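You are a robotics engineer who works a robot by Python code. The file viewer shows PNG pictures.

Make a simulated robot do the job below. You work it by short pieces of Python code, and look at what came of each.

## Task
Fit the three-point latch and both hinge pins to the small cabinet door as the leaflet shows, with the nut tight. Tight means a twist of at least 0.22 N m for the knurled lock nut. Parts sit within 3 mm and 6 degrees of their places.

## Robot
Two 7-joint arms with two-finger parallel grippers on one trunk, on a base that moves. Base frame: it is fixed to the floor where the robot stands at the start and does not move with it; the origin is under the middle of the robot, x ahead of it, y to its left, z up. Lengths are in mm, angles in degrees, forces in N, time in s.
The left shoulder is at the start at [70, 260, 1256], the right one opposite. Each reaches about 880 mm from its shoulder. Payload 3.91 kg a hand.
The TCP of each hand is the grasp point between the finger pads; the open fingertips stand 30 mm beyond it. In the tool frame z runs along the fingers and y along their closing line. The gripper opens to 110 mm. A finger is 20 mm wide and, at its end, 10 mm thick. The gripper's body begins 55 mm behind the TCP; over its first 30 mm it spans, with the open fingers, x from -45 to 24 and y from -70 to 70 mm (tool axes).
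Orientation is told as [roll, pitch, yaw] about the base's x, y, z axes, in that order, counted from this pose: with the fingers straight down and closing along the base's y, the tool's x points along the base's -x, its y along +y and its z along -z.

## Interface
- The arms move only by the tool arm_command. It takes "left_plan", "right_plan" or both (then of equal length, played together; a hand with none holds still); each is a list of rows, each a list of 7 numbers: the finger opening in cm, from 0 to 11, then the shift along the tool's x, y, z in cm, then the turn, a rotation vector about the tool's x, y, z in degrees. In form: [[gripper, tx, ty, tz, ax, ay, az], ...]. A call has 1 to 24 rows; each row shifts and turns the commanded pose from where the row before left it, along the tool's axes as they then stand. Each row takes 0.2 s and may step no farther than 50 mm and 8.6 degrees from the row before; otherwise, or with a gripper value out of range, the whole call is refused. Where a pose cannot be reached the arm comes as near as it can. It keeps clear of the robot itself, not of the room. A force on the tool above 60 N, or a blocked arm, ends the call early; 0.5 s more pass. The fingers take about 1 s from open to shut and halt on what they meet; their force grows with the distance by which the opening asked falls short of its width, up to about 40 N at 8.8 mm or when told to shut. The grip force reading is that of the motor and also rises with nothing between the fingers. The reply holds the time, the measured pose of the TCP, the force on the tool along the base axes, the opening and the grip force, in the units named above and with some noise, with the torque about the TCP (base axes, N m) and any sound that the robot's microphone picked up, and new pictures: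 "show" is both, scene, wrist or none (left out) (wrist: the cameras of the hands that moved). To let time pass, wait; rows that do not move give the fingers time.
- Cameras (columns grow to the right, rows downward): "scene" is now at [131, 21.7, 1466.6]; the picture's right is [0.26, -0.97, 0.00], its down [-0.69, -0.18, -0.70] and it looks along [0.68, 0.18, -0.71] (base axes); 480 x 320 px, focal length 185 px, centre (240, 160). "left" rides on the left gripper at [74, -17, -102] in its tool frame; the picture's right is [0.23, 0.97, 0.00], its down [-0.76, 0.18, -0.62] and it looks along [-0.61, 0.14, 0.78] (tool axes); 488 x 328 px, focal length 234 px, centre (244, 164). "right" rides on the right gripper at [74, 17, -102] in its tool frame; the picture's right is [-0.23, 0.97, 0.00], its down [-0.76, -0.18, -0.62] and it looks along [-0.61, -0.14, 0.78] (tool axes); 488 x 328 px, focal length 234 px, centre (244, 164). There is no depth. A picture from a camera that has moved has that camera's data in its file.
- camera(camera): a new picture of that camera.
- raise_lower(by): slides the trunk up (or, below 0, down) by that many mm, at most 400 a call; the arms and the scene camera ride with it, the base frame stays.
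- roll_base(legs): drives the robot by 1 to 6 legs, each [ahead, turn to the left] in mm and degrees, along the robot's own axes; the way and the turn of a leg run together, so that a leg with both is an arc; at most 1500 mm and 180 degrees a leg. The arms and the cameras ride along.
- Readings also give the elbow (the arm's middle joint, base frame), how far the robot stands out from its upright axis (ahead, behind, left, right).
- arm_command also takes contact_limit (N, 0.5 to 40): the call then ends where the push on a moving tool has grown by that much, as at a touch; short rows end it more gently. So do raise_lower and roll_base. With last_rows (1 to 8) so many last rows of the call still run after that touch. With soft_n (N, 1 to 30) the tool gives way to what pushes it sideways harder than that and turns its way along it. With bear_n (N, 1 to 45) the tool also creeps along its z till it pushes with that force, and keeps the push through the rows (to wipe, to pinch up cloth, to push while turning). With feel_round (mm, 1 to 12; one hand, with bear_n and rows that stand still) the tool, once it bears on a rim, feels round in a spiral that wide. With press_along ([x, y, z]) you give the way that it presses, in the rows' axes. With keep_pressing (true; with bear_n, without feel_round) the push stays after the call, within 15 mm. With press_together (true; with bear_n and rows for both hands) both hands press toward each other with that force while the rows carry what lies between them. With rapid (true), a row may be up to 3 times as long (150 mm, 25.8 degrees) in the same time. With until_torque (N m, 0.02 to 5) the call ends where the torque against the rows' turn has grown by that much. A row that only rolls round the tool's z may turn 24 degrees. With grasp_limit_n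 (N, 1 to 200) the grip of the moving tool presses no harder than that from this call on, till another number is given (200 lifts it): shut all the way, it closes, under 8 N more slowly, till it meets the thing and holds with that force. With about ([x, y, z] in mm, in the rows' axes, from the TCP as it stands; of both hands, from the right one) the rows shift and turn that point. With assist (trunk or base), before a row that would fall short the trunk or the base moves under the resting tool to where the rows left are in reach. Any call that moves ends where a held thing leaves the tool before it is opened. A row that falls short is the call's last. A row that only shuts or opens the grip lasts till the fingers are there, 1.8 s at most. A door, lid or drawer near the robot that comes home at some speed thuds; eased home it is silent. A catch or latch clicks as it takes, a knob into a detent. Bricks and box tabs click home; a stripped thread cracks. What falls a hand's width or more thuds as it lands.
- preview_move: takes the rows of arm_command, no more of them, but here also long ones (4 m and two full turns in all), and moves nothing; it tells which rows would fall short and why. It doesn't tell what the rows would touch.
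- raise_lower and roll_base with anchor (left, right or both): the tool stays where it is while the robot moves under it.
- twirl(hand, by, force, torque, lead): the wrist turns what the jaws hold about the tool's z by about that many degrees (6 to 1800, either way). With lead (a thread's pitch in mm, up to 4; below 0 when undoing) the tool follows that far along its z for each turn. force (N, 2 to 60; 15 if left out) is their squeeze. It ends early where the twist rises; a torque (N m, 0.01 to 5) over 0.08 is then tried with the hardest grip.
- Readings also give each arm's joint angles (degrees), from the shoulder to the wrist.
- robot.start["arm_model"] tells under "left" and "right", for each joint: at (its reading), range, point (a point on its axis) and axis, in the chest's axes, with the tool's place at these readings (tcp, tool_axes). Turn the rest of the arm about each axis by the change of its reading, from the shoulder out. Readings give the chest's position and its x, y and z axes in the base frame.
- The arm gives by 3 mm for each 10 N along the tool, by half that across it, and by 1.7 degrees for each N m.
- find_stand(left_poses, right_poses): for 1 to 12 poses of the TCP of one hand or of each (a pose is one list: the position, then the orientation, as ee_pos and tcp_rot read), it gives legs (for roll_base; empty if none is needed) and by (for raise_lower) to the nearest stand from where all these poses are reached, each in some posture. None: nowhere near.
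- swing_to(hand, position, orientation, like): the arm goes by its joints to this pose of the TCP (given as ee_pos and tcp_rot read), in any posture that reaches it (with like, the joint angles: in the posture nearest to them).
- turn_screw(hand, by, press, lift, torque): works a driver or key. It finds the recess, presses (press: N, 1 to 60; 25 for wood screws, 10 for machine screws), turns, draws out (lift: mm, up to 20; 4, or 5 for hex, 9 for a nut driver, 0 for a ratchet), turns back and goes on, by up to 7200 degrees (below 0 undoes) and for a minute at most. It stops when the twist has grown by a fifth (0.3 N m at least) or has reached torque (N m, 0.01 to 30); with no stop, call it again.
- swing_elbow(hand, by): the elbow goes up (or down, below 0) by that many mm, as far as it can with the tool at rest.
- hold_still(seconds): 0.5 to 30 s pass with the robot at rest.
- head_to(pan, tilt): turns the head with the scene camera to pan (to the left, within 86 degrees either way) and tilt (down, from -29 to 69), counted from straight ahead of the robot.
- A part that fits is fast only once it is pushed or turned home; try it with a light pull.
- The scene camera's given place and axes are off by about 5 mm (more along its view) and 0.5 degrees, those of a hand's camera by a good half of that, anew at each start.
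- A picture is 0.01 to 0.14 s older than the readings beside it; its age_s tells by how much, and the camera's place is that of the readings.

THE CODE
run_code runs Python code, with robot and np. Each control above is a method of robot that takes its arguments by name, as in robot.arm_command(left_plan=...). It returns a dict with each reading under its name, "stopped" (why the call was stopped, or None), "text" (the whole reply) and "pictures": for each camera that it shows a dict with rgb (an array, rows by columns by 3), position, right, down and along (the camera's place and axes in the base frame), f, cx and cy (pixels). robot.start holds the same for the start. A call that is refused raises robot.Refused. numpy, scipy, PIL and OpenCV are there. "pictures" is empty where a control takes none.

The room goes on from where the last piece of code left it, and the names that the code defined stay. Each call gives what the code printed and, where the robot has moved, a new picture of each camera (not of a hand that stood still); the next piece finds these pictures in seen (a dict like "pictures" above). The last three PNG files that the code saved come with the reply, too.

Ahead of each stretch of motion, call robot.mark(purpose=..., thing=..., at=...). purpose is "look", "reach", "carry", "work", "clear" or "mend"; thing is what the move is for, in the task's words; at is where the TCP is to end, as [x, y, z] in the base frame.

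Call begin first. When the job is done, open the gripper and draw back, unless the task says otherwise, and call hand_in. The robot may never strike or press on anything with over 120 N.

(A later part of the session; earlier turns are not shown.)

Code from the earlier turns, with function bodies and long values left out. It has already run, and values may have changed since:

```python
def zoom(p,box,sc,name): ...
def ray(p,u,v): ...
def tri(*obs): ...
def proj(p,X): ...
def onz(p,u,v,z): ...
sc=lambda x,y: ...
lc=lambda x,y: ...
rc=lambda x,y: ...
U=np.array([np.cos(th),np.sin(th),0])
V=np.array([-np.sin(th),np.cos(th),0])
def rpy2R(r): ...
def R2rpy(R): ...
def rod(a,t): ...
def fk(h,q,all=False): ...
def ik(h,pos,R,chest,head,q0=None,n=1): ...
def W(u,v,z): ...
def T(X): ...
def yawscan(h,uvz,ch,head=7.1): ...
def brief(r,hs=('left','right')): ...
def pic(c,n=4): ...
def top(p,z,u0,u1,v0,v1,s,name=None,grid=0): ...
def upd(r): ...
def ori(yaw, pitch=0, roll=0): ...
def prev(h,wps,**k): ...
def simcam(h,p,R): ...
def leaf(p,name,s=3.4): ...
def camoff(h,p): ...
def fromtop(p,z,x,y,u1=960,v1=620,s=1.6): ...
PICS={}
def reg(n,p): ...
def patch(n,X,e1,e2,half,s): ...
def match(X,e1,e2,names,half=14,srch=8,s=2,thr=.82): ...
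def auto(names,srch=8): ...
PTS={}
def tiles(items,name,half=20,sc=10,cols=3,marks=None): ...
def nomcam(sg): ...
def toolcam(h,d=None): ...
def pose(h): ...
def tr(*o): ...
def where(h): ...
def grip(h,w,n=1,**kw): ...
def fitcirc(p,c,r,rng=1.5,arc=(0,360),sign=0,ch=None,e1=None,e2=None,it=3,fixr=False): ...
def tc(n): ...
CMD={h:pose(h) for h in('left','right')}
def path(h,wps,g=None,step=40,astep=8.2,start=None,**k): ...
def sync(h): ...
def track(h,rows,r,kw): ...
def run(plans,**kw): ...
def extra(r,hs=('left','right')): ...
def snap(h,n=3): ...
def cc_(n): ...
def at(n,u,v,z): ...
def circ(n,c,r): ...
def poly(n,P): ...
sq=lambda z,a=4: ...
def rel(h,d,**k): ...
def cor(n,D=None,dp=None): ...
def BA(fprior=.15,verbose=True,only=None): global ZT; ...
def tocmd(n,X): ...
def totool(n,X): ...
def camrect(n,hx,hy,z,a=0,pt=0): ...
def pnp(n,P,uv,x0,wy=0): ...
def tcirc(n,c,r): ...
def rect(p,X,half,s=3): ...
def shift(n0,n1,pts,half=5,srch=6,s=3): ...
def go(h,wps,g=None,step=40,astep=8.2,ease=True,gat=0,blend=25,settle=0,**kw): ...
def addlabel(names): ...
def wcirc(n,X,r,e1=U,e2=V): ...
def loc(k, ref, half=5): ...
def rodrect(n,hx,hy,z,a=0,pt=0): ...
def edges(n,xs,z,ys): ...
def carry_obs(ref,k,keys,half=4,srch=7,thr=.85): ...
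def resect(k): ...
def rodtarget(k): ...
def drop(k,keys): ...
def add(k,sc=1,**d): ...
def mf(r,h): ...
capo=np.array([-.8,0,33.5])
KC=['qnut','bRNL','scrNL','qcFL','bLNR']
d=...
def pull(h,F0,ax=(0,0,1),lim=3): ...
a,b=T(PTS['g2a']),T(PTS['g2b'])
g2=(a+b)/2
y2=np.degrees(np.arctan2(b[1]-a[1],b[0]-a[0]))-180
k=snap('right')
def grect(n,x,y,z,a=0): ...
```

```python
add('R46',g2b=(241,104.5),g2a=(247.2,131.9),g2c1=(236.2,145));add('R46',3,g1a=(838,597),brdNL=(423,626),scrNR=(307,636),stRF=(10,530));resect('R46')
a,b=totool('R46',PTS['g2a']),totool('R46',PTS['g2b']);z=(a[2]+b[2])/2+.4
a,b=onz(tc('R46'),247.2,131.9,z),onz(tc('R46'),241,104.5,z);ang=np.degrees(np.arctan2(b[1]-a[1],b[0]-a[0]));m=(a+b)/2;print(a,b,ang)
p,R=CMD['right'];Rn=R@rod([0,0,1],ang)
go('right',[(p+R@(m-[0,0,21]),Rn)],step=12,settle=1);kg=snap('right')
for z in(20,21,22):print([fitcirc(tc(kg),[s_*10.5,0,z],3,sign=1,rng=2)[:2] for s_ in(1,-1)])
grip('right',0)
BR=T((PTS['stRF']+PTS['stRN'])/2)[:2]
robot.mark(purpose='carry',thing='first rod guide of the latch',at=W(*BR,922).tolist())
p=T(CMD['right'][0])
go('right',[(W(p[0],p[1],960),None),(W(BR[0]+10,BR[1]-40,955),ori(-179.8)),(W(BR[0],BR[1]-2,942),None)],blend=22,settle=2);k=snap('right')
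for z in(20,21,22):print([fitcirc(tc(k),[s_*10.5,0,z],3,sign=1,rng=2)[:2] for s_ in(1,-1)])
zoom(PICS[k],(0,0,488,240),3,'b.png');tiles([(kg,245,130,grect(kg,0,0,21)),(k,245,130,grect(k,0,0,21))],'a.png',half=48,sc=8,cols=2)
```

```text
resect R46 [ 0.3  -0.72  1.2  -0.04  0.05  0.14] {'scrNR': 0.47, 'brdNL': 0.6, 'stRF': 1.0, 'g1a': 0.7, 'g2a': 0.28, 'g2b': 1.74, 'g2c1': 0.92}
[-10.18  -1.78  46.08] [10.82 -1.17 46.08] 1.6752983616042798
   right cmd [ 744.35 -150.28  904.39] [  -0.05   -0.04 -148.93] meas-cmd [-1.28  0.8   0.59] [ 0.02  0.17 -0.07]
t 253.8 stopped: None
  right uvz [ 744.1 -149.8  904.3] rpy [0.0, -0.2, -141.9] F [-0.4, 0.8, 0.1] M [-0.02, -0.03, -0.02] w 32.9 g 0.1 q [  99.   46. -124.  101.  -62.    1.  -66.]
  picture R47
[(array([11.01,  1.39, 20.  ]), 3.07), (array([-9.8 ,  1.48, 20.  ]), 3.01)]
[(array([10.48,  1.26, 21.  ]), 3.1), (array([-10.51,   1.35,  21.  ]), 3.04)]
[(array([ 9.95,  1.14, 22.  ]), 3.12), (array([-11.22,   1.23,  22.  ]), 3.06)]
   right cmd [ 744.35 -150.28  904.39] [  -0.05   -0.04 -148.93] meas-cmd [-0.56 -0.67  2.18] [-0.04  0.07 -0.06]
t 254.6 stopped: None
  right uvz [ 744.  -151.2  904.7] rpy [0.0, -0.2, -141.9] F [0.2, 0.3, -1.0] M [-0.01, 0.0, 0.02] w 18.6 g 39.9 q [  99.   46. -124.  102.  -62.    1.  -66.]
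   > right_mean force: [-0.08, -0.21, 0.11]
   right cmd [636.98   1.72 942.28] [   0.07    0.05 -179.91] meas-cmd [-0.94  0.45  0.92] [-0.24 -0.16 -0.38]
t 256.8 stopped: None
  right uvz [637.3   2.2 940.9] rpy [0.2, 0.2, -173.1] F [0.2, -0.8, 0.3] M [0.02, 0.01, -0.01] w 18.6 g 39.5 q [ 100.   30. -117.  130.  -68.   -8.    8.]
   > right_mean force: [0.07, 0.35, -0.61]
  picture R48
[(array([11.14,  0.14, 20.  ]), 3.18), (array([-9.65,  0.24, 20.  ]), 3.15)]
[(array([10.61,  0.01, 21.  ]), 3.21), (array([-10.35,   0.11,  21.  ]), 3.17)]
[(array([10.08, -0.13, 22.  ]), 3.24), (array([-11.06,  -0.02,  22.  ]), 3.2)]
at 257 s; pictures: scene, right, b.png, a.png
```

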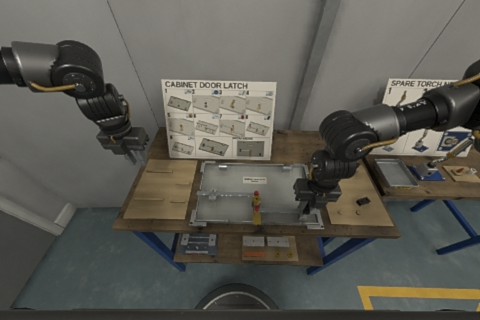

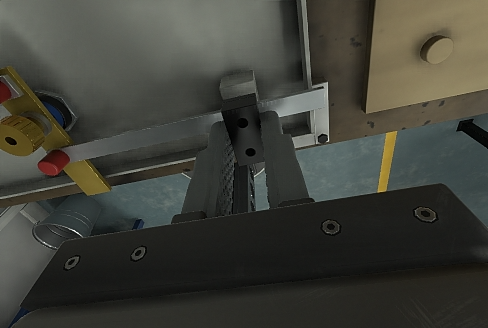

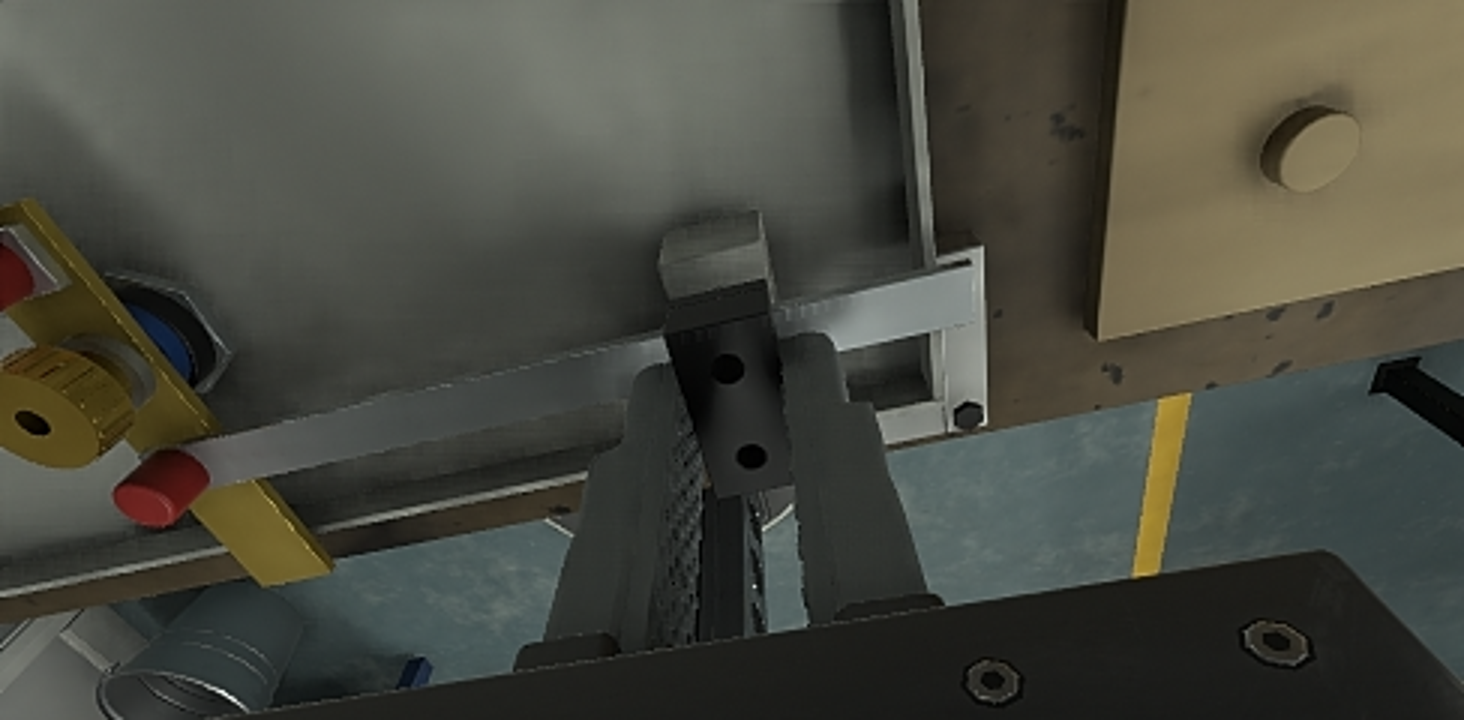

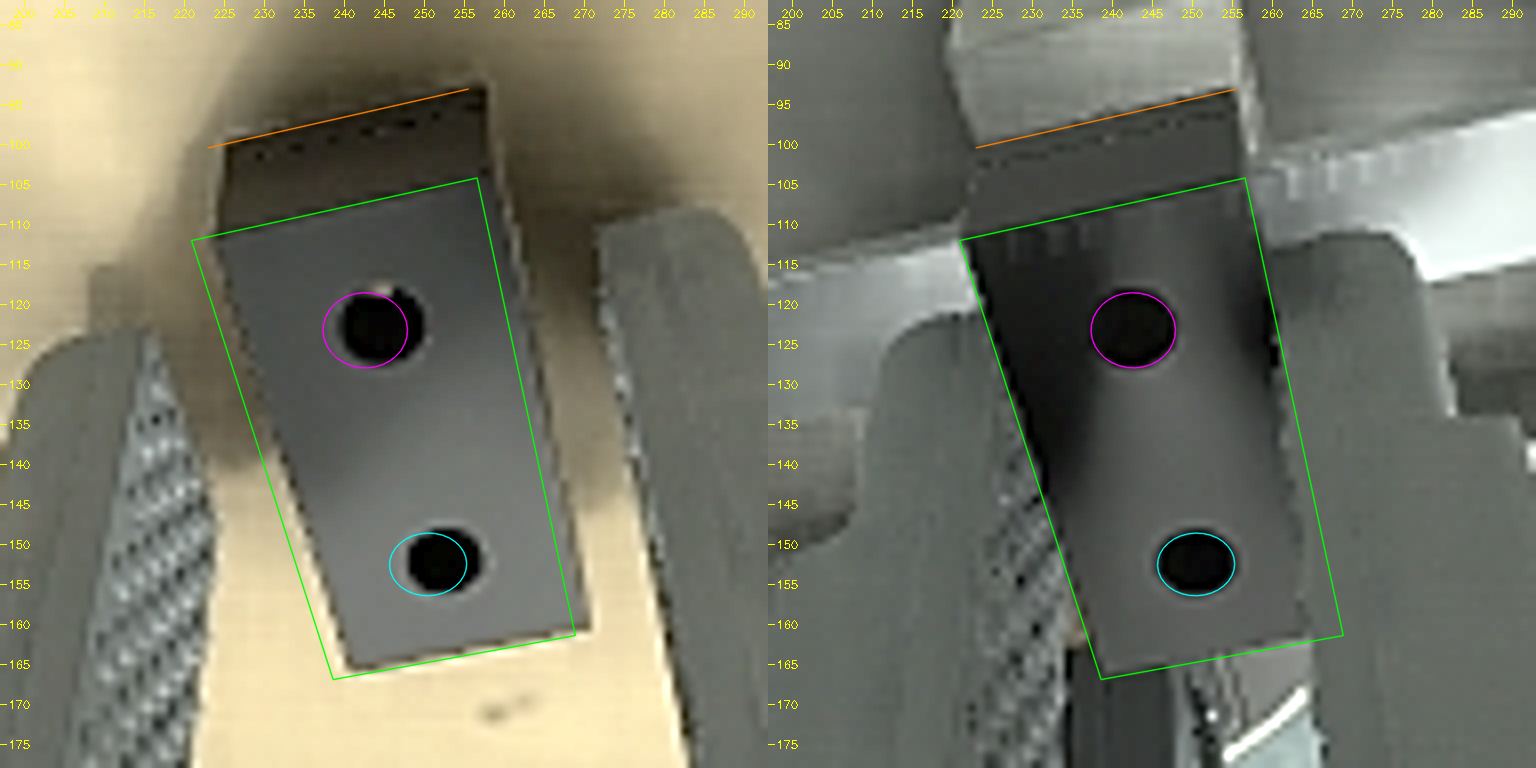

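```python
add('R48',3,scrNR=(967,415),qnut=(32,424),brdNL=(1097,341),qtR=(331,573),qtL=(262,587));add('R48',bRFL=(219.2,89.2),bRFR=(255.7,80.8));resect('R48')
for q in('bRFL','bRFR','bRNL','stRF','stRN'):print(q,T(PTS[q]),totool('R48',PTS[q]))
tiles([('R48',238,84,[proj(cor('R48'),PTS[q]) for q in('bRFL','bRFR')])],'a.png',half=26,sc=16,cols=1)
```

```text
resect R48 [-1.28 -1.46  0.51 -0.01  0.29  0.08] {'scrNR': 0.45, 'brdNL': 1.44, 'qnut': 0.43, 'bRFL': 0.95, 'bRFR': 2.02, 'qtR': 1.01, 'qtL': 1.31}
bRFL [658.31  15.97 885.34] [ 20.95 -14.02  56.21]
bRFR [658.16  -7.82 885.14] [20.82  9.77 56.62]
bRNL [617.32  15.56 886.55] [-20.04 -13.54  54.94]
stRF [647.92   3.53 897.88] [10.58 -1.45 43.76]
stRN [626.6    3.64 897.98] [-10.73  -1.54  43.63]
at 257 s; pictures: a.png
```

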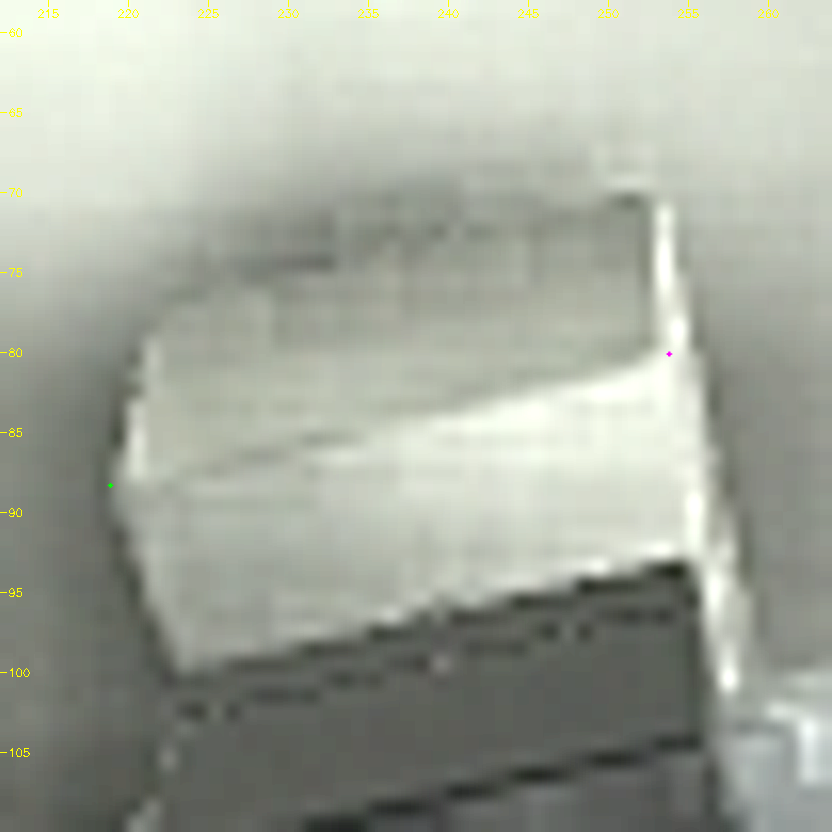

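```python
add('R48',bRFL=(219.0,88.8),bRFR=(255.1,79.6));BA(only=('stR','bR'))
go_=np.array([.05,.05,32.7])
m=totool('R48',(PTS['stRF']+PTS['stRN'])/2);print(m)
p,R=CMD['right'];go('right',[(p+R@(m-go_-[0,0,2]),None)],step=5,settle=2);k=snap('right')
KG=['scrNR','qnut','brdNL','qtR','qtL','bRFL','bRFR']
carry_obs('R48',k,KG,half=4,srch=4,thr=.75);resect(k);print('studs-holes',totool(k,PTS['stRF'])-go_-[10.5,0,0],totool(k,PTS['stRN'])-go_+[10.5,0,0])
tiles([(k,238,95,[proj(cor(k),PTS[q]) for q in('bRFL','bRFR')])],'a.png',half=26,sc=16,cols=1)
```

```text
scene [ 1.88 -2.87  0.18  0.3   0.19 -0.2   0.  ] sd [4.4  4.32 5.13 0.39 0.38 0.5  0.27]
left [ 1.41  0.48 -3.35 -0.31 -0.    0.06 -0.08] sd [0.19 0.22 0.33 0.07 0.06 0.05 0.12]
right [-1.4  -2.27  4.19  0.02 -0.11  0.04  0.05] sd [0.15 0.17 0.29 0.06 0.04 0.04 0.11]
ZT 860.71 0.39 npts 217 {'L0': (23, 0.37), 'L1': (39, 0.08), 'L10': (12, 0.16), 'L11': (5, 0.18), 'L15': (8, 0.16), 'L18': (8, 0.17), 'L19': (7, 0.22), 'L2': (35, 0.14), 'L21': (5, 0.15), 'L22': (4, 0.12), 'L23': (4, 0.13), 'L24': (3, 0.1), 'L25': (13, 0.08), 'L26': (10, 0.08), 'L27': (10, 0.08), 'L28': (9, 0.09), 'L29': (8, 0.09), 'L3': (13, 0.19), 'L30': (6, 0.09), 'L5': (1, 0.13), 'L7': (2, 0.2), 'L9': (13, 0.5), 'R0': (13, 0.25), 'R1': (111, 0.09), 'R10': (9, 0.07), 'R11': (8, 0.2), 'R12': (6, 0.15), 'R13': (8, 0.18), 'R14': (6, 0.12), 'R15': (7, 0.07), 'R16': (7, 0.07), 'R17': (7, 0.03), 'R18': (9, 0.14), 'R19': (10, 0.2), 'R2': (88, 0.09), 'R20': (2, 0.12), 'R21': (10, 0.1), 'R22': (7, 0.07), 'R23': (7, 0.05), 'R24': (11, 0.08), 'R28': (15, 0.24), 'R29': (13, 0.32), 'R34': (13, 0.19), 'R35': (12, 0.28), 'R36': (11, 0.23), 'R37': (8, 0.23), 'R38': (7, 0.2), 'R39': (8, 0.16), 'R4': (43, 0.13), 'R40': (3, 0.07), 'R42': (10, 0.32), 'R43': (3, 0.2), 'R44':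 (5, 0.13), 'R45': (5, 0.16), 'R46': (7, 0.27), 'R48': (7, 0.38), 'R5': (39, 0.12), 'R6': (34, 0.1), 'R7': (26, 0.18), 'R8': (12, 0.08), 'R9': (10, 0.06), 'S1': (1, 0.01)}
stRF [647.78   3.53 898.27] [0.27 0.   0.3  0.16 1.07 0.13 0.91 0.68 0.33 1.21]
stRN [626.47   3.57 898.2 ] [0.3  0.37 0.4  0.24 1.02 0.19 0.37 0.54 0.24 0.2  0.19 0.61]
bRFL [658.01  15.88 885.63] [0.42 0.22 0.51 1.36 0.39 0.52 0.68 0.31 0.46 0.46 0.3  0.57]
bRNL [617.4   15.82 886.98] [0.29 0.63 0.81 0.58 0.18 0.09 0.13 0.09]
bRFR [657.8   -8.32 885.01] [0.48 0.46 0.52 0.87 0.18 0.28 0.82]
[ 0.12 -1.59 43.95]
   right cmd [636.8    3.11 933.44] [  0.11   0.09 179.98] meas-cmd [-0.82 -0.8   1.38] [-0.13 -0.13 -0.35]
t 258.0 stopped: None
  right uvz [636.7   2.3 932.4] rpy [0.3, 0.2, -173.1] F [0.4, -0.4, 0.4] M [-0.02, 0.02, -0.01] w 18.6 g 40.2 q [  99.   30. -117.  129.  -68.   -9.    8.]
   > right_mean force: [-0.16, 0.26, -0.23]
  picture R49
  resect R49 [-0.21 -0.12  0.15  0.    0.15  0.02] {'scrNR': 0.14, 'brdNL': 0.48, 'bRFL': 0.58, 'bRFR': 0.77, 'qtR': 0.15, 'qtL': 0.35}
studs-holes [ 0.93 -1.4   3.25] [ 0.61 -1.38  3.26]
at 258 s; pictures: scene, right, a.png
```

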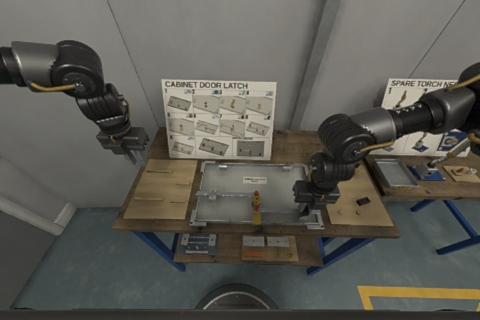

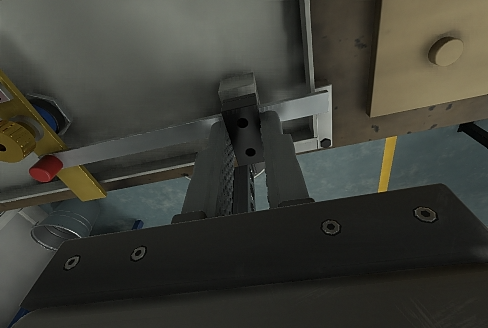

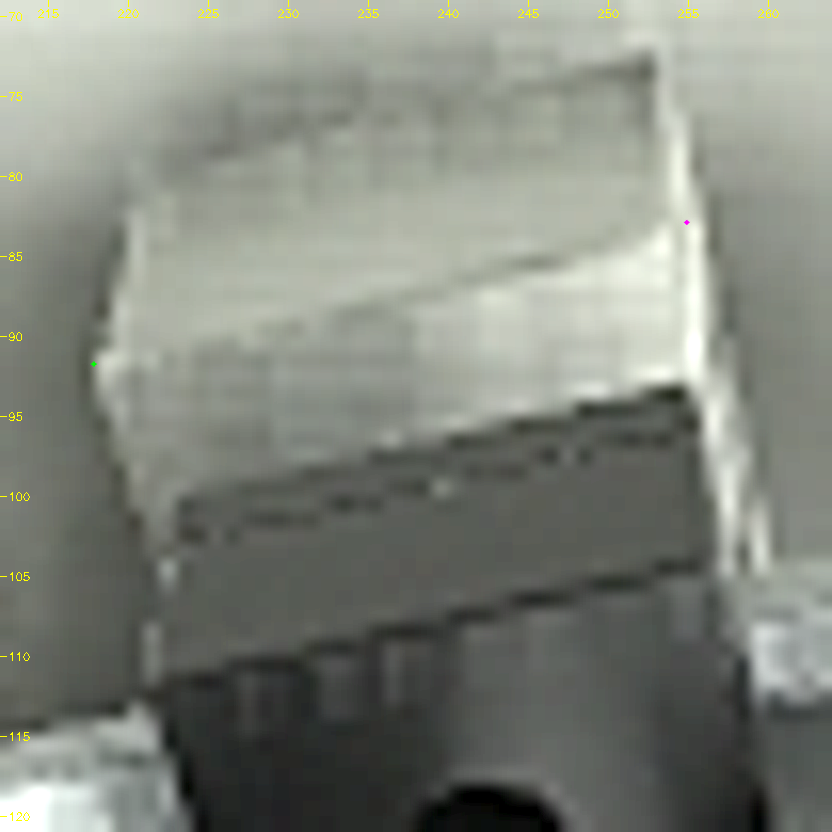

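```python
robot.mark(purpose='work',thing='first rod guide of the latch',at=W(*BR,922).tolist())
r=run({'right':[[0,.07,-.135,0,0,0,0]]+[[0,0,0,0,0,0,0]]*7},bear_n=5);k=snap('right')
carry_obs('R49',k,KG,half=4,srch=4,thr=.75);resect(k);d=totool(k,PTS['stRF'])-go_-[10.5,0,0];print('studs-holes',d,totool(k,PTS['stRN'])-go_+[10.5,0,0])
print([fitcirc(tc(k),[s_*10.5,0,21],3,sign=1,rng=2)[:2] for s_ in(1,-1)])
tiles([(k,245,125,grect(k,0,0,21))],'a.png',half=48,sc=8,cols=1)
```

```text
right cmd [637.01   4.9  923.84] [  0.1    0.02 179.81] meas-cmd [-0.49  0.44 -9.6 ] [ 0.01  0.06 -0.17]
t 260.1 stopped: None
  right uvz [636.3   4.2 921.8] rpy [0.2, 0.1, -173.0] F [-1.2, -0.7, 1.9] M [0.04, 0.16, 0.01] w 18.6 g 40.3 q [  97.   30. -118.  128.  -67.  -10.    7.]
   > right_mean force: [-0.64, -0.15, 0.49]
   > heard: snap
  picture R50
  no bRFR 0.7
  resect R50 [0.95 0.22 0.2  0.07 0.06 0.04] {'scrNR': 0.41, 'brdNL': 0.15, 'bRFL': 0.7, 'qtR': 0.26, 'qtL': 0.53}
studs-holes [ 0.61  0.18 -7.22] [ 0.29  0.2  -7.18]
[(array([10.65,  0.05, 21.  ]), 3.19), (array([-10.34,   0.16,  21.  ]), 3.12)]
at 260 s; pictures: scene, right, a.png
```

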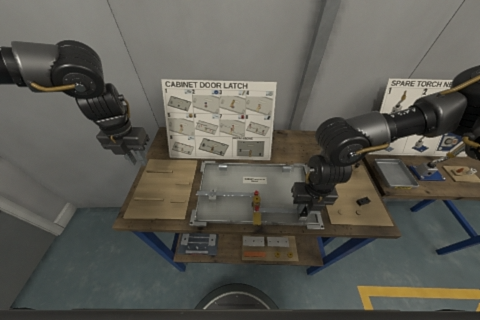

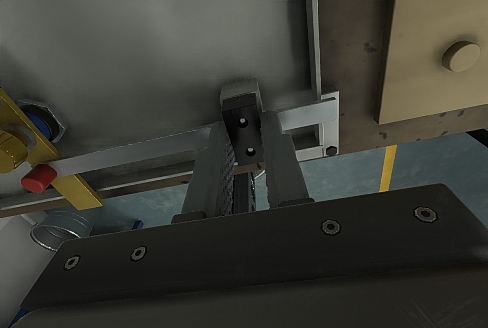

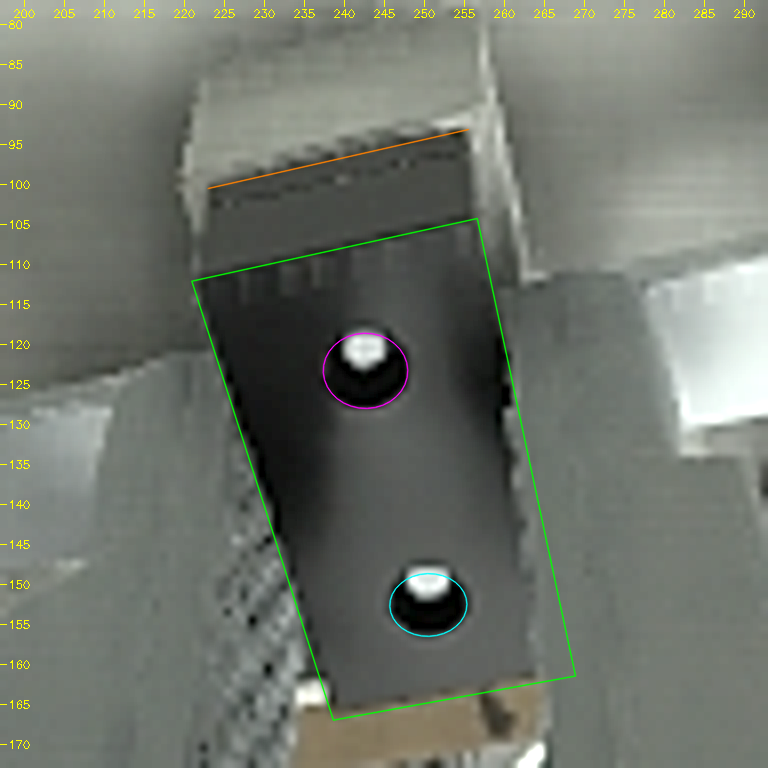

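```python
r=run({'right':[[0,0,0,0,0,0,0]]*4},bear_n=18);k=snap('right')
r=pull('right',max(r['right_wrist_force'][2],14)+2);k2=snap('right')
tiles([(n,245,125,grect(k,0,0,21)) for n in(k,k2)],'a.png',half=48,sc=7,cols=2)
```

```text
right cmd [636.99   4.91 923.76] [  0.2    0.06 179.83] meas-cmd [-0.02  0.01 -0.08] [-0.1  -0.04  0.02]
t 261.0 stopped: None
  right uvz [636.3   4.3 921.8] rpy [0.3, 0.1, -173.0] F [0.2, -2.7, 18.2] M [-0.02, 0.27, 0.01] w 18.6 g 39.7 q [  97.   30. -118.  128.  -67.  -10.    6.]
   > right_mean force: [0.47, -2.38, 14.04]
  picture R51
   right cmd [637.06   4.89 923.77] [  0.15  -0.01 179.83] meas-cmd [ 0.07 -0.04 -6.25] [0.06 0.07 0.  ]
t 261.6 stopped: None
  right uvz [636.4   4.2 921.8] rpy [0.3, 0.1, -173.0] F [-0.7, 1.5, 2.1] M [-0.01, 0.09, -0.01] w 18.6 g 40.0 q [  97.   30. -118.  128.  -67.  -10.    7.]
   right cmd [637.05   4.9  923.78] [  0.16  -0.02 179.83] meas-cmd [-0.02  0.03 -0.  ] [-0.04  0.02 -0.  ]
t 262.9 stopped: stopped in row 4 (right hand): the force on the tool changed by as much as was asked; the commanded pose now lies on the row's line, as far along as the tool got
  right uvz [636.4   4.3 921.8] rpy [0.3, 0.0, -173.0] F [-1.1, 0.1, 0.2] M [0.0, 0.07, 0.0] w 18.6 g 40.9 q [  97.   30. -117.  128.  -67.  -10.    7.]
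  moved by [0.04 0.01 0.02]
  picture R52
at 263 s; pictures: scene, a.png
```

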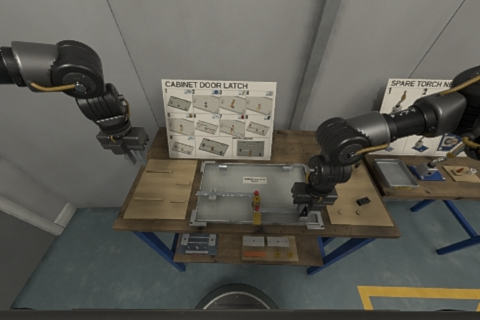

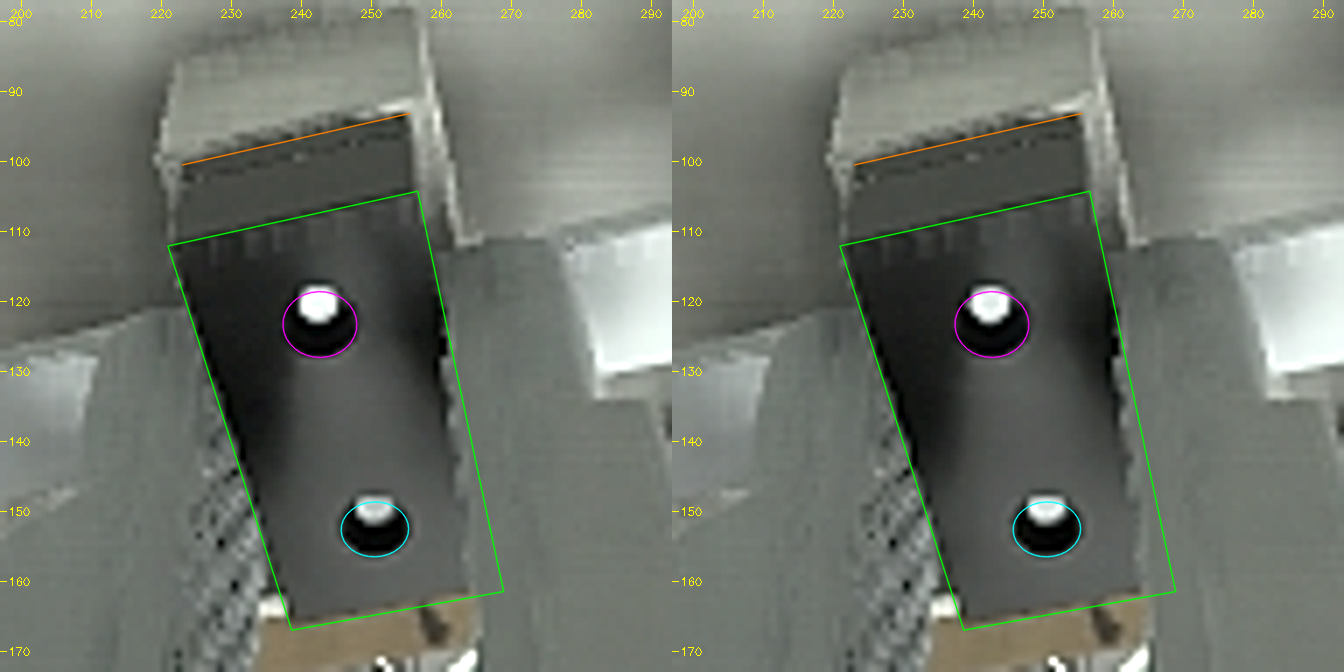

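```python
robot.mark(purpose='clear',thing='first rod guide of the latch',at=W(637,4,955).tolist())
grip('right',31)
a,b=T(PTS['g1a']),T(PTS['g1b']);g1=(a+b)/2;y1=np.degrees(np.arctan2(b[1]-a[1],b[0]-a[0]))-180;print(g1,y1)
robot.mark(purpose='reach',thing='second rod guide of the latch',at=W(g1[0],g1[1],906).tolist())
go('right',[(W(637,4.5,958),None),(W(g1[0]-4,g1[1]+18,955),ori(y1)),(W(g1[0],g1[1],927),None)],blend=18,settle=2);k=snap('right')
zoom(PICS[k],(0,0,488,240),3,'b.png')
zz=PICS[k]['tcp'][0][2]-g1[2];hs=[fitcirc(tc(k),[s_*10.5,0,zz],3,sign=1,rng=2.5) for s_ in(1,-1)];print(hs)
tiles([(k,245,120,grect(k,*(hs[0][0]+hs[1][0])/2))],'a.png',half=40,sc=10,cols=1)
```

```text
right cmd [637.03   4.92 923.78] [  0.18  -0.03 179.83] meas-cmd [ 0.32  0.06 -0.01] [-0.   -0.01 -0.  ]
t 263.7 stopped: None
  right uvz [636.6   4.3 921.7] rpy [0.3, 0.0, -173.0] F [-0.5, -0.1, -0.1] M [-0.03, -0.03, 0.04] w 30.8 g 0.1 q [  97.   30. -117.  128.  -67.  -10.    7.]
   > right_mean force: [-0.34, -0.01, 0.03]
[ 684.81 -217.74  885.18] -250.56677536638927
   right cmd [ 685.72 -218.14  926.81] [ -0.09  -0.02 109.47] meas-cmd [ 3.02 -1.31 -0.63] [ 0.16 -0.26  0.11]
t 266.8 stopped: None
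  right uvz [ 687.4 -220.   925. ] rpy [-0.2, -0.1, 116.7] F [0.3, -0.3, 0.7] M [0.0, -0.02, 0.0] w 30.8 g 0.1 q [ 101.   61. -122.  110.  -67.   -2.   29.]
   > right_mean force: [0.61, -0.14, -0.52]
  picture R53
[(array([ 7.13,  2.1 , 41.19]), 2.96, 0.05), (array([-13.86,   2.16,  41.19]), 2.97, 0.04)]
at 267 s; pictures: scene, right, b.png, a.png
```

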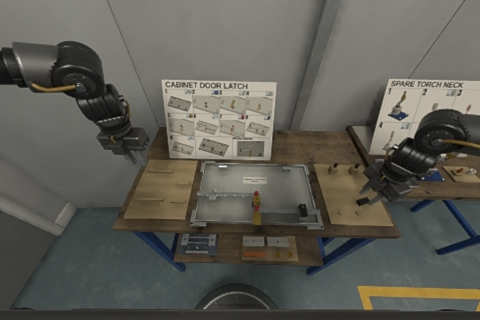

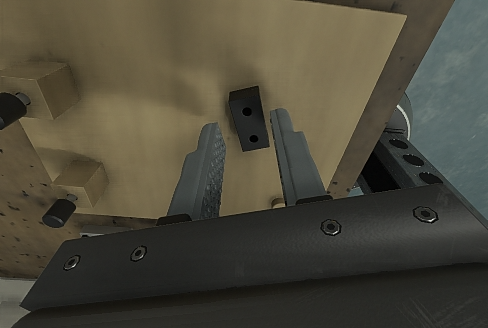

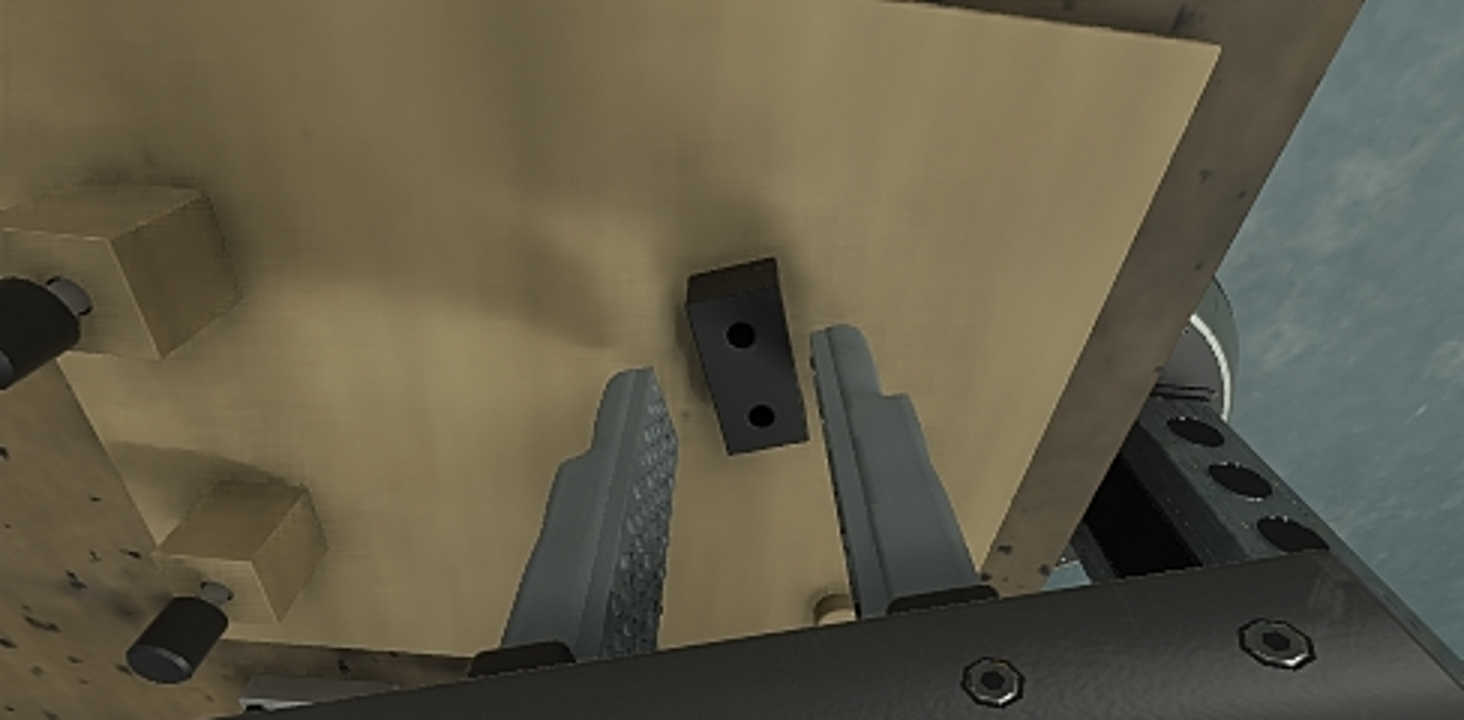

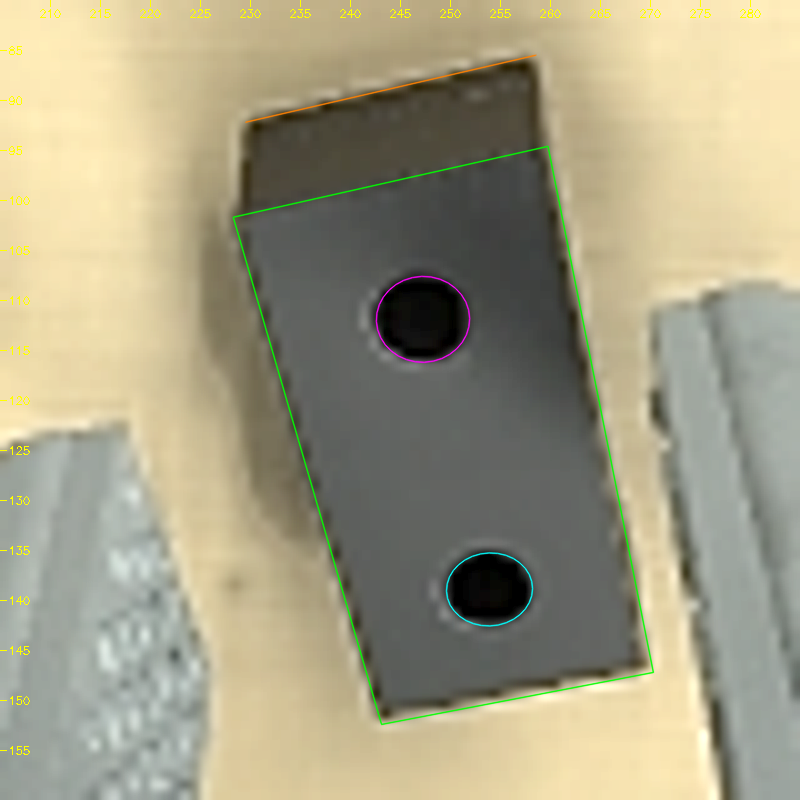

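```python
m=(hs[0][0]+hs[1][0])/2;p,R=CMD['right']
add('R53',g1b=tuple(proj(tc('R53'),hs[0][0])),g1a=tuple(proj(tc('R53'),hs[1][0])))
go('right',[(p+R@(m*[.85,.85,1]-[0,0,32]),None),(p+R@(m*[.85,.85,1]-[0,0,21]),None)],step=12,blend=4)
grip('right',0)
BL=T((PTS['stLF']+PTS['stLN'])/2)[:2];print(BL)
robot.mark(purpose='carry',thing='second rod guide of the latch',at=W(*BL,922).tolist())
p=T(CMD['right'][0])
go('right',[(W(p[0],p[1]+3,975),None),(W(BL[0],BL[1]-75,970),ori(-179.8)),(W(BL[0]-14,BL[1]-3,946),None)],blend=28,settle=2);k=snap('right')
for z in(20,21,22):print([fitcirc(tc(k),[s_*10.5,0,z],3,sign=1,rng=2)[:2] for s_ in(1,-1)])
zoom(PICS[k],(0,0,488,240),3,'b.png');tiles([(k,240,80),(k,245,130,grect(k,0,0,21))],'a.png',half=40,sc=9,cols=2)
```

```text
right cmd [ 683.12 -216.49  906.28] [ -0.13  -0.06 109.49] meas-cmd [ 0.12 -1.54 -1.14] [ 0.18 -0.08  0.07]
t 267.7 stopped: None
  right uvz [ 684.1 -217.1  902.5] rpy [-0.1, -0.1, 116.7] F [-0.2, -0.2, 0.1] M [0.0, 0.02, 0.04] w 30.8 g 0.0 q [  98.   60. -122.  110.  -65.   -4.   29.]
   right cmd [ 683.12 -216.49  906.28] [ -0.13  -0.06 109.49] meas-cmd [ 0.94  1.   -1.58] [ 0.07 -0.12  0.23]
t 268.5 stopped: None
  right uvz [ 683.3 -216.4  903.3] rpy [-0.2, -0.1, 116.7] F [0.0, 0.1, 0.2] M [-0.01, 0.04, 0.0] w 18.9 g 39.9 q [  98.   60. -122.  110.  -65.   -4.   29.]
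   > right_mean force: [-0.04, -0.15, 0.15]
[691.92 304.52]
   right cmd [676.93 302.04 946.65] [  -0.01    0.01 -179.68] meas-cmd [-3.27  1.74  2.18] [ 0.04 -0.03  0.4 ]
t 272.3 stopped: None
  right uvz [676.  303.1 945.2] rpy [-0.1, 0.0, -172.5] F [0.1, 0.4, 0.8] M [0.02, -0.06, -0.01] w 18.9 g 39.8 q [  98.  -15. -111.   86.  -68.    9.   12.]
   > right_mean force: [0.29, 0.53, 0.14]
  picture R54
[(array([11.36, -0.03, 20.  ]), 3.2), (array([-9.49,  0.15, 20.  ]), 3.22)]
[(array([10.84, -0.16, 21.  ]), 3.22), (array([-10.2 ,   0.02,  21.  ]), 3.24)]
[(array([10.31, -0.3 , 22.  ]), 3.25), (array([-10.9 ,  -0.11,  22.  ]), 3.27)]
at 272 s; pictures: scene, right, b.png, a.png
```

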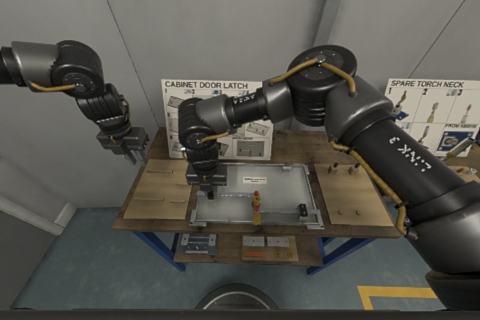

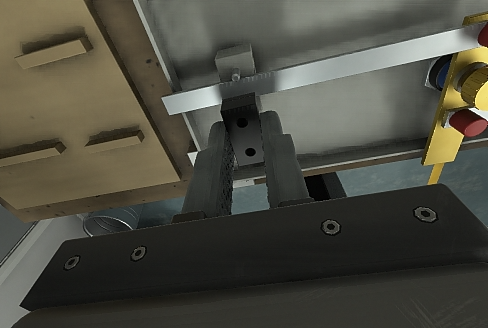

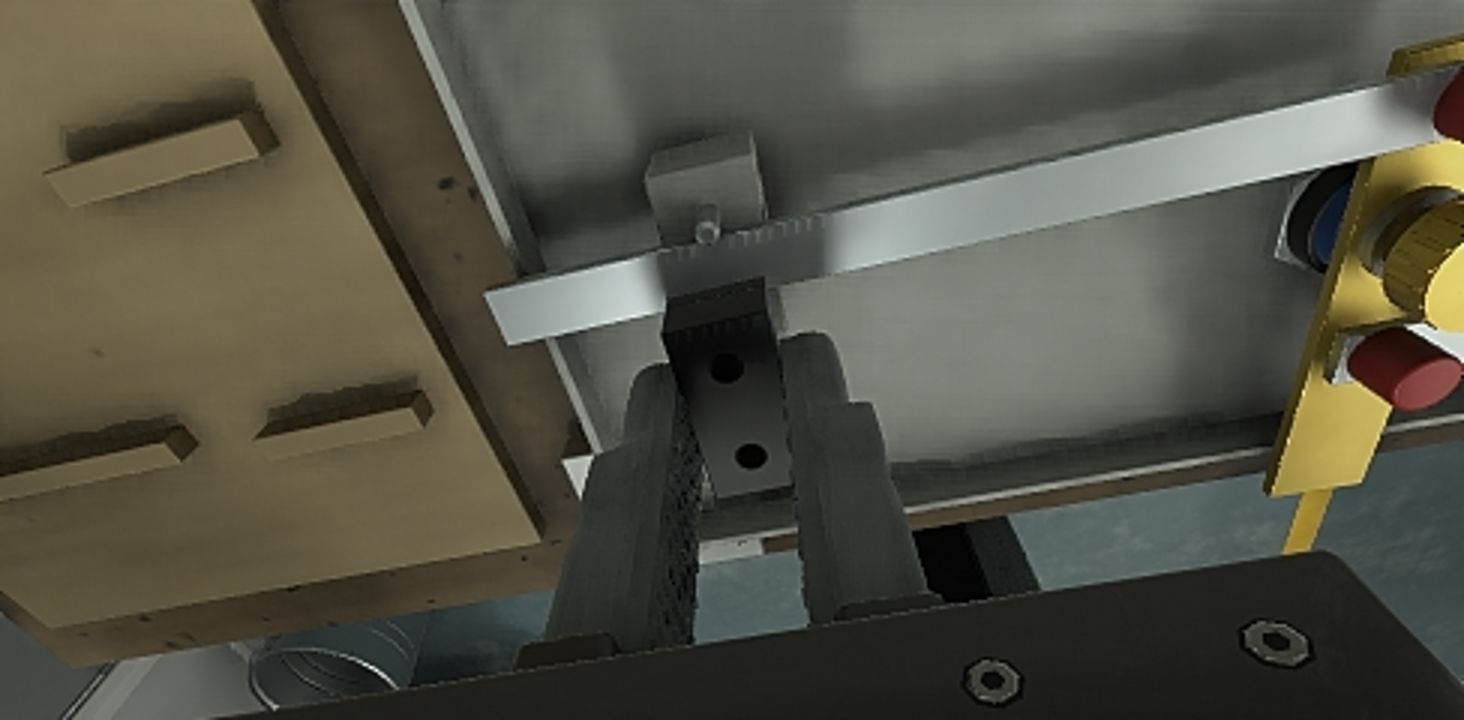

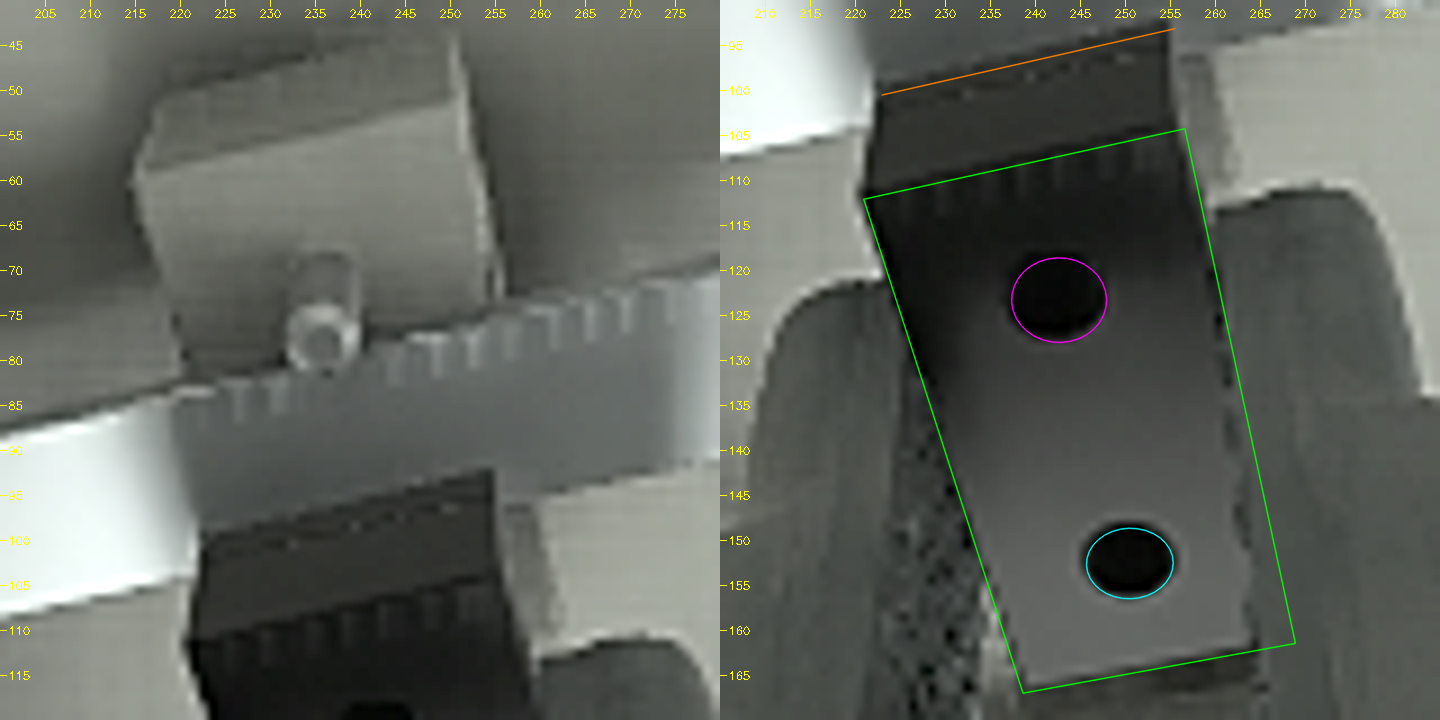

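```python
add('R54',stLF=(235.8,78.6),bLFR=(252,50.6),bLFL=(214.8,59.6));add('L21',bLFL=(230.8,69.7));add('R36',3,bLFL=(74,425))
add('R54',3,qtL=(1275,498),qtR=(1363,485),rbat1=(44,174),rspot=(96,352),reF=(484,293),reN=(508,346))
add('L22',reF=(100+1111/4,622/4),reN=(100+1059/4,672/4));add('L23',reF=(100+1125/4,758/4),reN=(100+1071/4,804/4))
drop('L10',['stLF']);drop('L15',['stLF'])
BA(only=('stL','bL','re'))
def gtarget(k):
    f=tocmd(k,PTS['stLF']);n=tocmd(k,PTS['stLF']-21*(U*np.cos(.003)+V*np.sin(.003)));p,R=CMD['right']
    f,n=(f-p)@R,(n-p)@R;ang=np.degrees(np.arctan2(f[1]-n[1],f[0]-n[0]))+.35;d=(f+n)/2-go_;print('  studs-holes',d,'turn',round(ang,2));return d,ang
go_=np.array([.4,-.05,32.3]);d,ang=gtarget('R54');p,R=CMD['right']
go('right',[(p+R@(d-[0,0,8]),R@rod([0,0,1],ang)),(p+R@(d-[0,0,2.5]),None)],step=7,blend=2,settle=2);k=snap('right')
KG=['bLFR','bLFL','qtL','qtR','rbat1','rspot','reF','reN']
carry_obs('R54',k,KG,half=4,srch=4,thr=.75);resect(k);d,ang=gtarget(k)
tiles([(k,238,95,[proj(cor(k),PTS[q]) for q in('bLFL','bLFR')])],'a.png',half=26,sc=16,cols=1)
```

```text
scene [ 1.83 -2.9   0.21  0.31  0.18 -0.2   0.  ] sd [4.4  4.32 5.13 0.39 0.38 0.5  0.27]
left [ 1.36  0.54 -3.38 -0.3   0.01  0.06 -0.09] sd [0.19 0.22 0.33 0.07 0.05 0.05 0.12]
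right [-1.34 -2.31  4.22  0.01 -0.13  0.07  0.03] sd [0.14 0.17 0.28 0.06 0.04 0.04 0.11]
ZT 860.82 0.38 npts 220 {'L0': (23, 0.37), 'L1': (39, 0.09), 'L10': (11, 0.15), 'L11': (5, 0.17), 'L15': (7, 0.14), 'L18': (8, 0.19), 'L19': (7, 0.22), 'L2': (35, 0.17), 'L21': (6, 0.18), 'L22': (6, 0.26), 'L23': (6, 0.19), 'L24': (3, 0.06), 'L25': (13, 0.07), 'L26': (10, 0.08), 'L27': (10, 0.07), 'L28': (9, 0.09), 'L29': (8, 0.08), 'L3': (13, 0.2), 'L30': (6, 0.09), 'L5': (1, 0.12), 'L7': (2, 0.21), 'L9': (13, 0.44), 'R0': (13, 0.25), 'R1': (111, 0.09), 'R10': (9, 0.06), 'R11': (8, 0.2), 'R12': (6, 0.15), 'R13': (8, 0.2), 'R14': (6, 0.15), 'R15': (7, 0.07), 'R16': (7, 0.07), 'R17': (7, 0.03), 'R18': (9, 0.15), 'R19': (10, 0.21), 'R2': (88, 0.08), 'R20': (2, 0.14), 'R21': (10, 0.09), 'R22': (7, 0.08), 'R23': (7, 0.05), 'R24': (11, 0.08), 'R28': (15, 0.31), 'R29': (13, 0.31), 'R34': (13, 0.19), 'R35': (12, 0.33), 'R36': (12, 0.26), 'R37': (8, 0.22), 'R38': (7, 0.18), 'R39': (8, 0.18), 'R4': (43, 0.12), 'R40': (3, 0.07), 'R42': (10, 0.3), 'R43': (3, 0.22), 'R44': (5, 0.14), 'R45': (5, 0.14), 'R46': (7, 0.3), 'R48': (7, 0.27), 'R49': (6, 0.2), 'R5': (39, 0.12), 'R50': (5, 0.22), 'R53': (2, 0.07), 'R54': (9, 0.35), 'R6': (34, 0.1), 'R7': (26, 0.18), 'R8': (12, 0.09), 'R9': (10, 0.06), 'S1': (1, 0.02)}
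stLF [702.61 305.12 897.31] [1.37 0.4  1.05 0.41 1.14 0.65 1.24 1.41]
stLN [681.13 304.8  897.9 ] [0.23 0.44 0.68 0.14 0.16 0.14 0.18 0.25 0.13]
bLNR [671.56 292.8  885.61] [0.23 0.85 0.75 0.46 0.15 0.21 0.06 0.1  0.2  0.15]
bLFR [712.36 293.07 884.93] [0.65 0.48 0.18 0.19 0.36 0.44 0.35 0.54]
bLNL [671.46 315.   886.86] [0.17 0.33 0.2 ]
bLFL [712.44 317.05 885.37] [0.45 0.11 0.65]
reF [698.09 359.48 889.72] [0.11 0.15 0.2 ]
reN [684.61 359.74 889.33] [0.29 0.04 0.44]
  studs-holes [16.72 -0.11 16.81] turn 0.66
   right cmd [693.1  302.13 932.47] [  0.    -0.08 179.62] meas-cmd [-1.84 -0.4   0.41] [-0.04  0.29 -0.13]
t 273.8 stopped: None
  right uvz [693.5 302.1 929.1] rpy [0.1, 0.0, -173.3] F [-1.1, 0.0, -0.1] M [0.01, 0.01, -0.01] w 18.9 g 40.3 q [  96.  -15. -113.   81.  -67.   10.    9.]
   > right_mean force: [-1.08, -0.21, 0.24]
  picture R55
  resect R55 [-1.13 -0.01  0.88  0.02 -0.2   0.37] {'bLFR': 1.34, 'qtR': 3.43, 'qtL': 2.77, 'rbat1': 0.5, 'rspot': 18.85, 'bLFL': 4.01, 'reF': 0.86, 'reN': 1.35}
  studs-holes [ 0.18 -1.66  2.42] turn -0.7
at 274 s; pictures: scene, right, a.png
```

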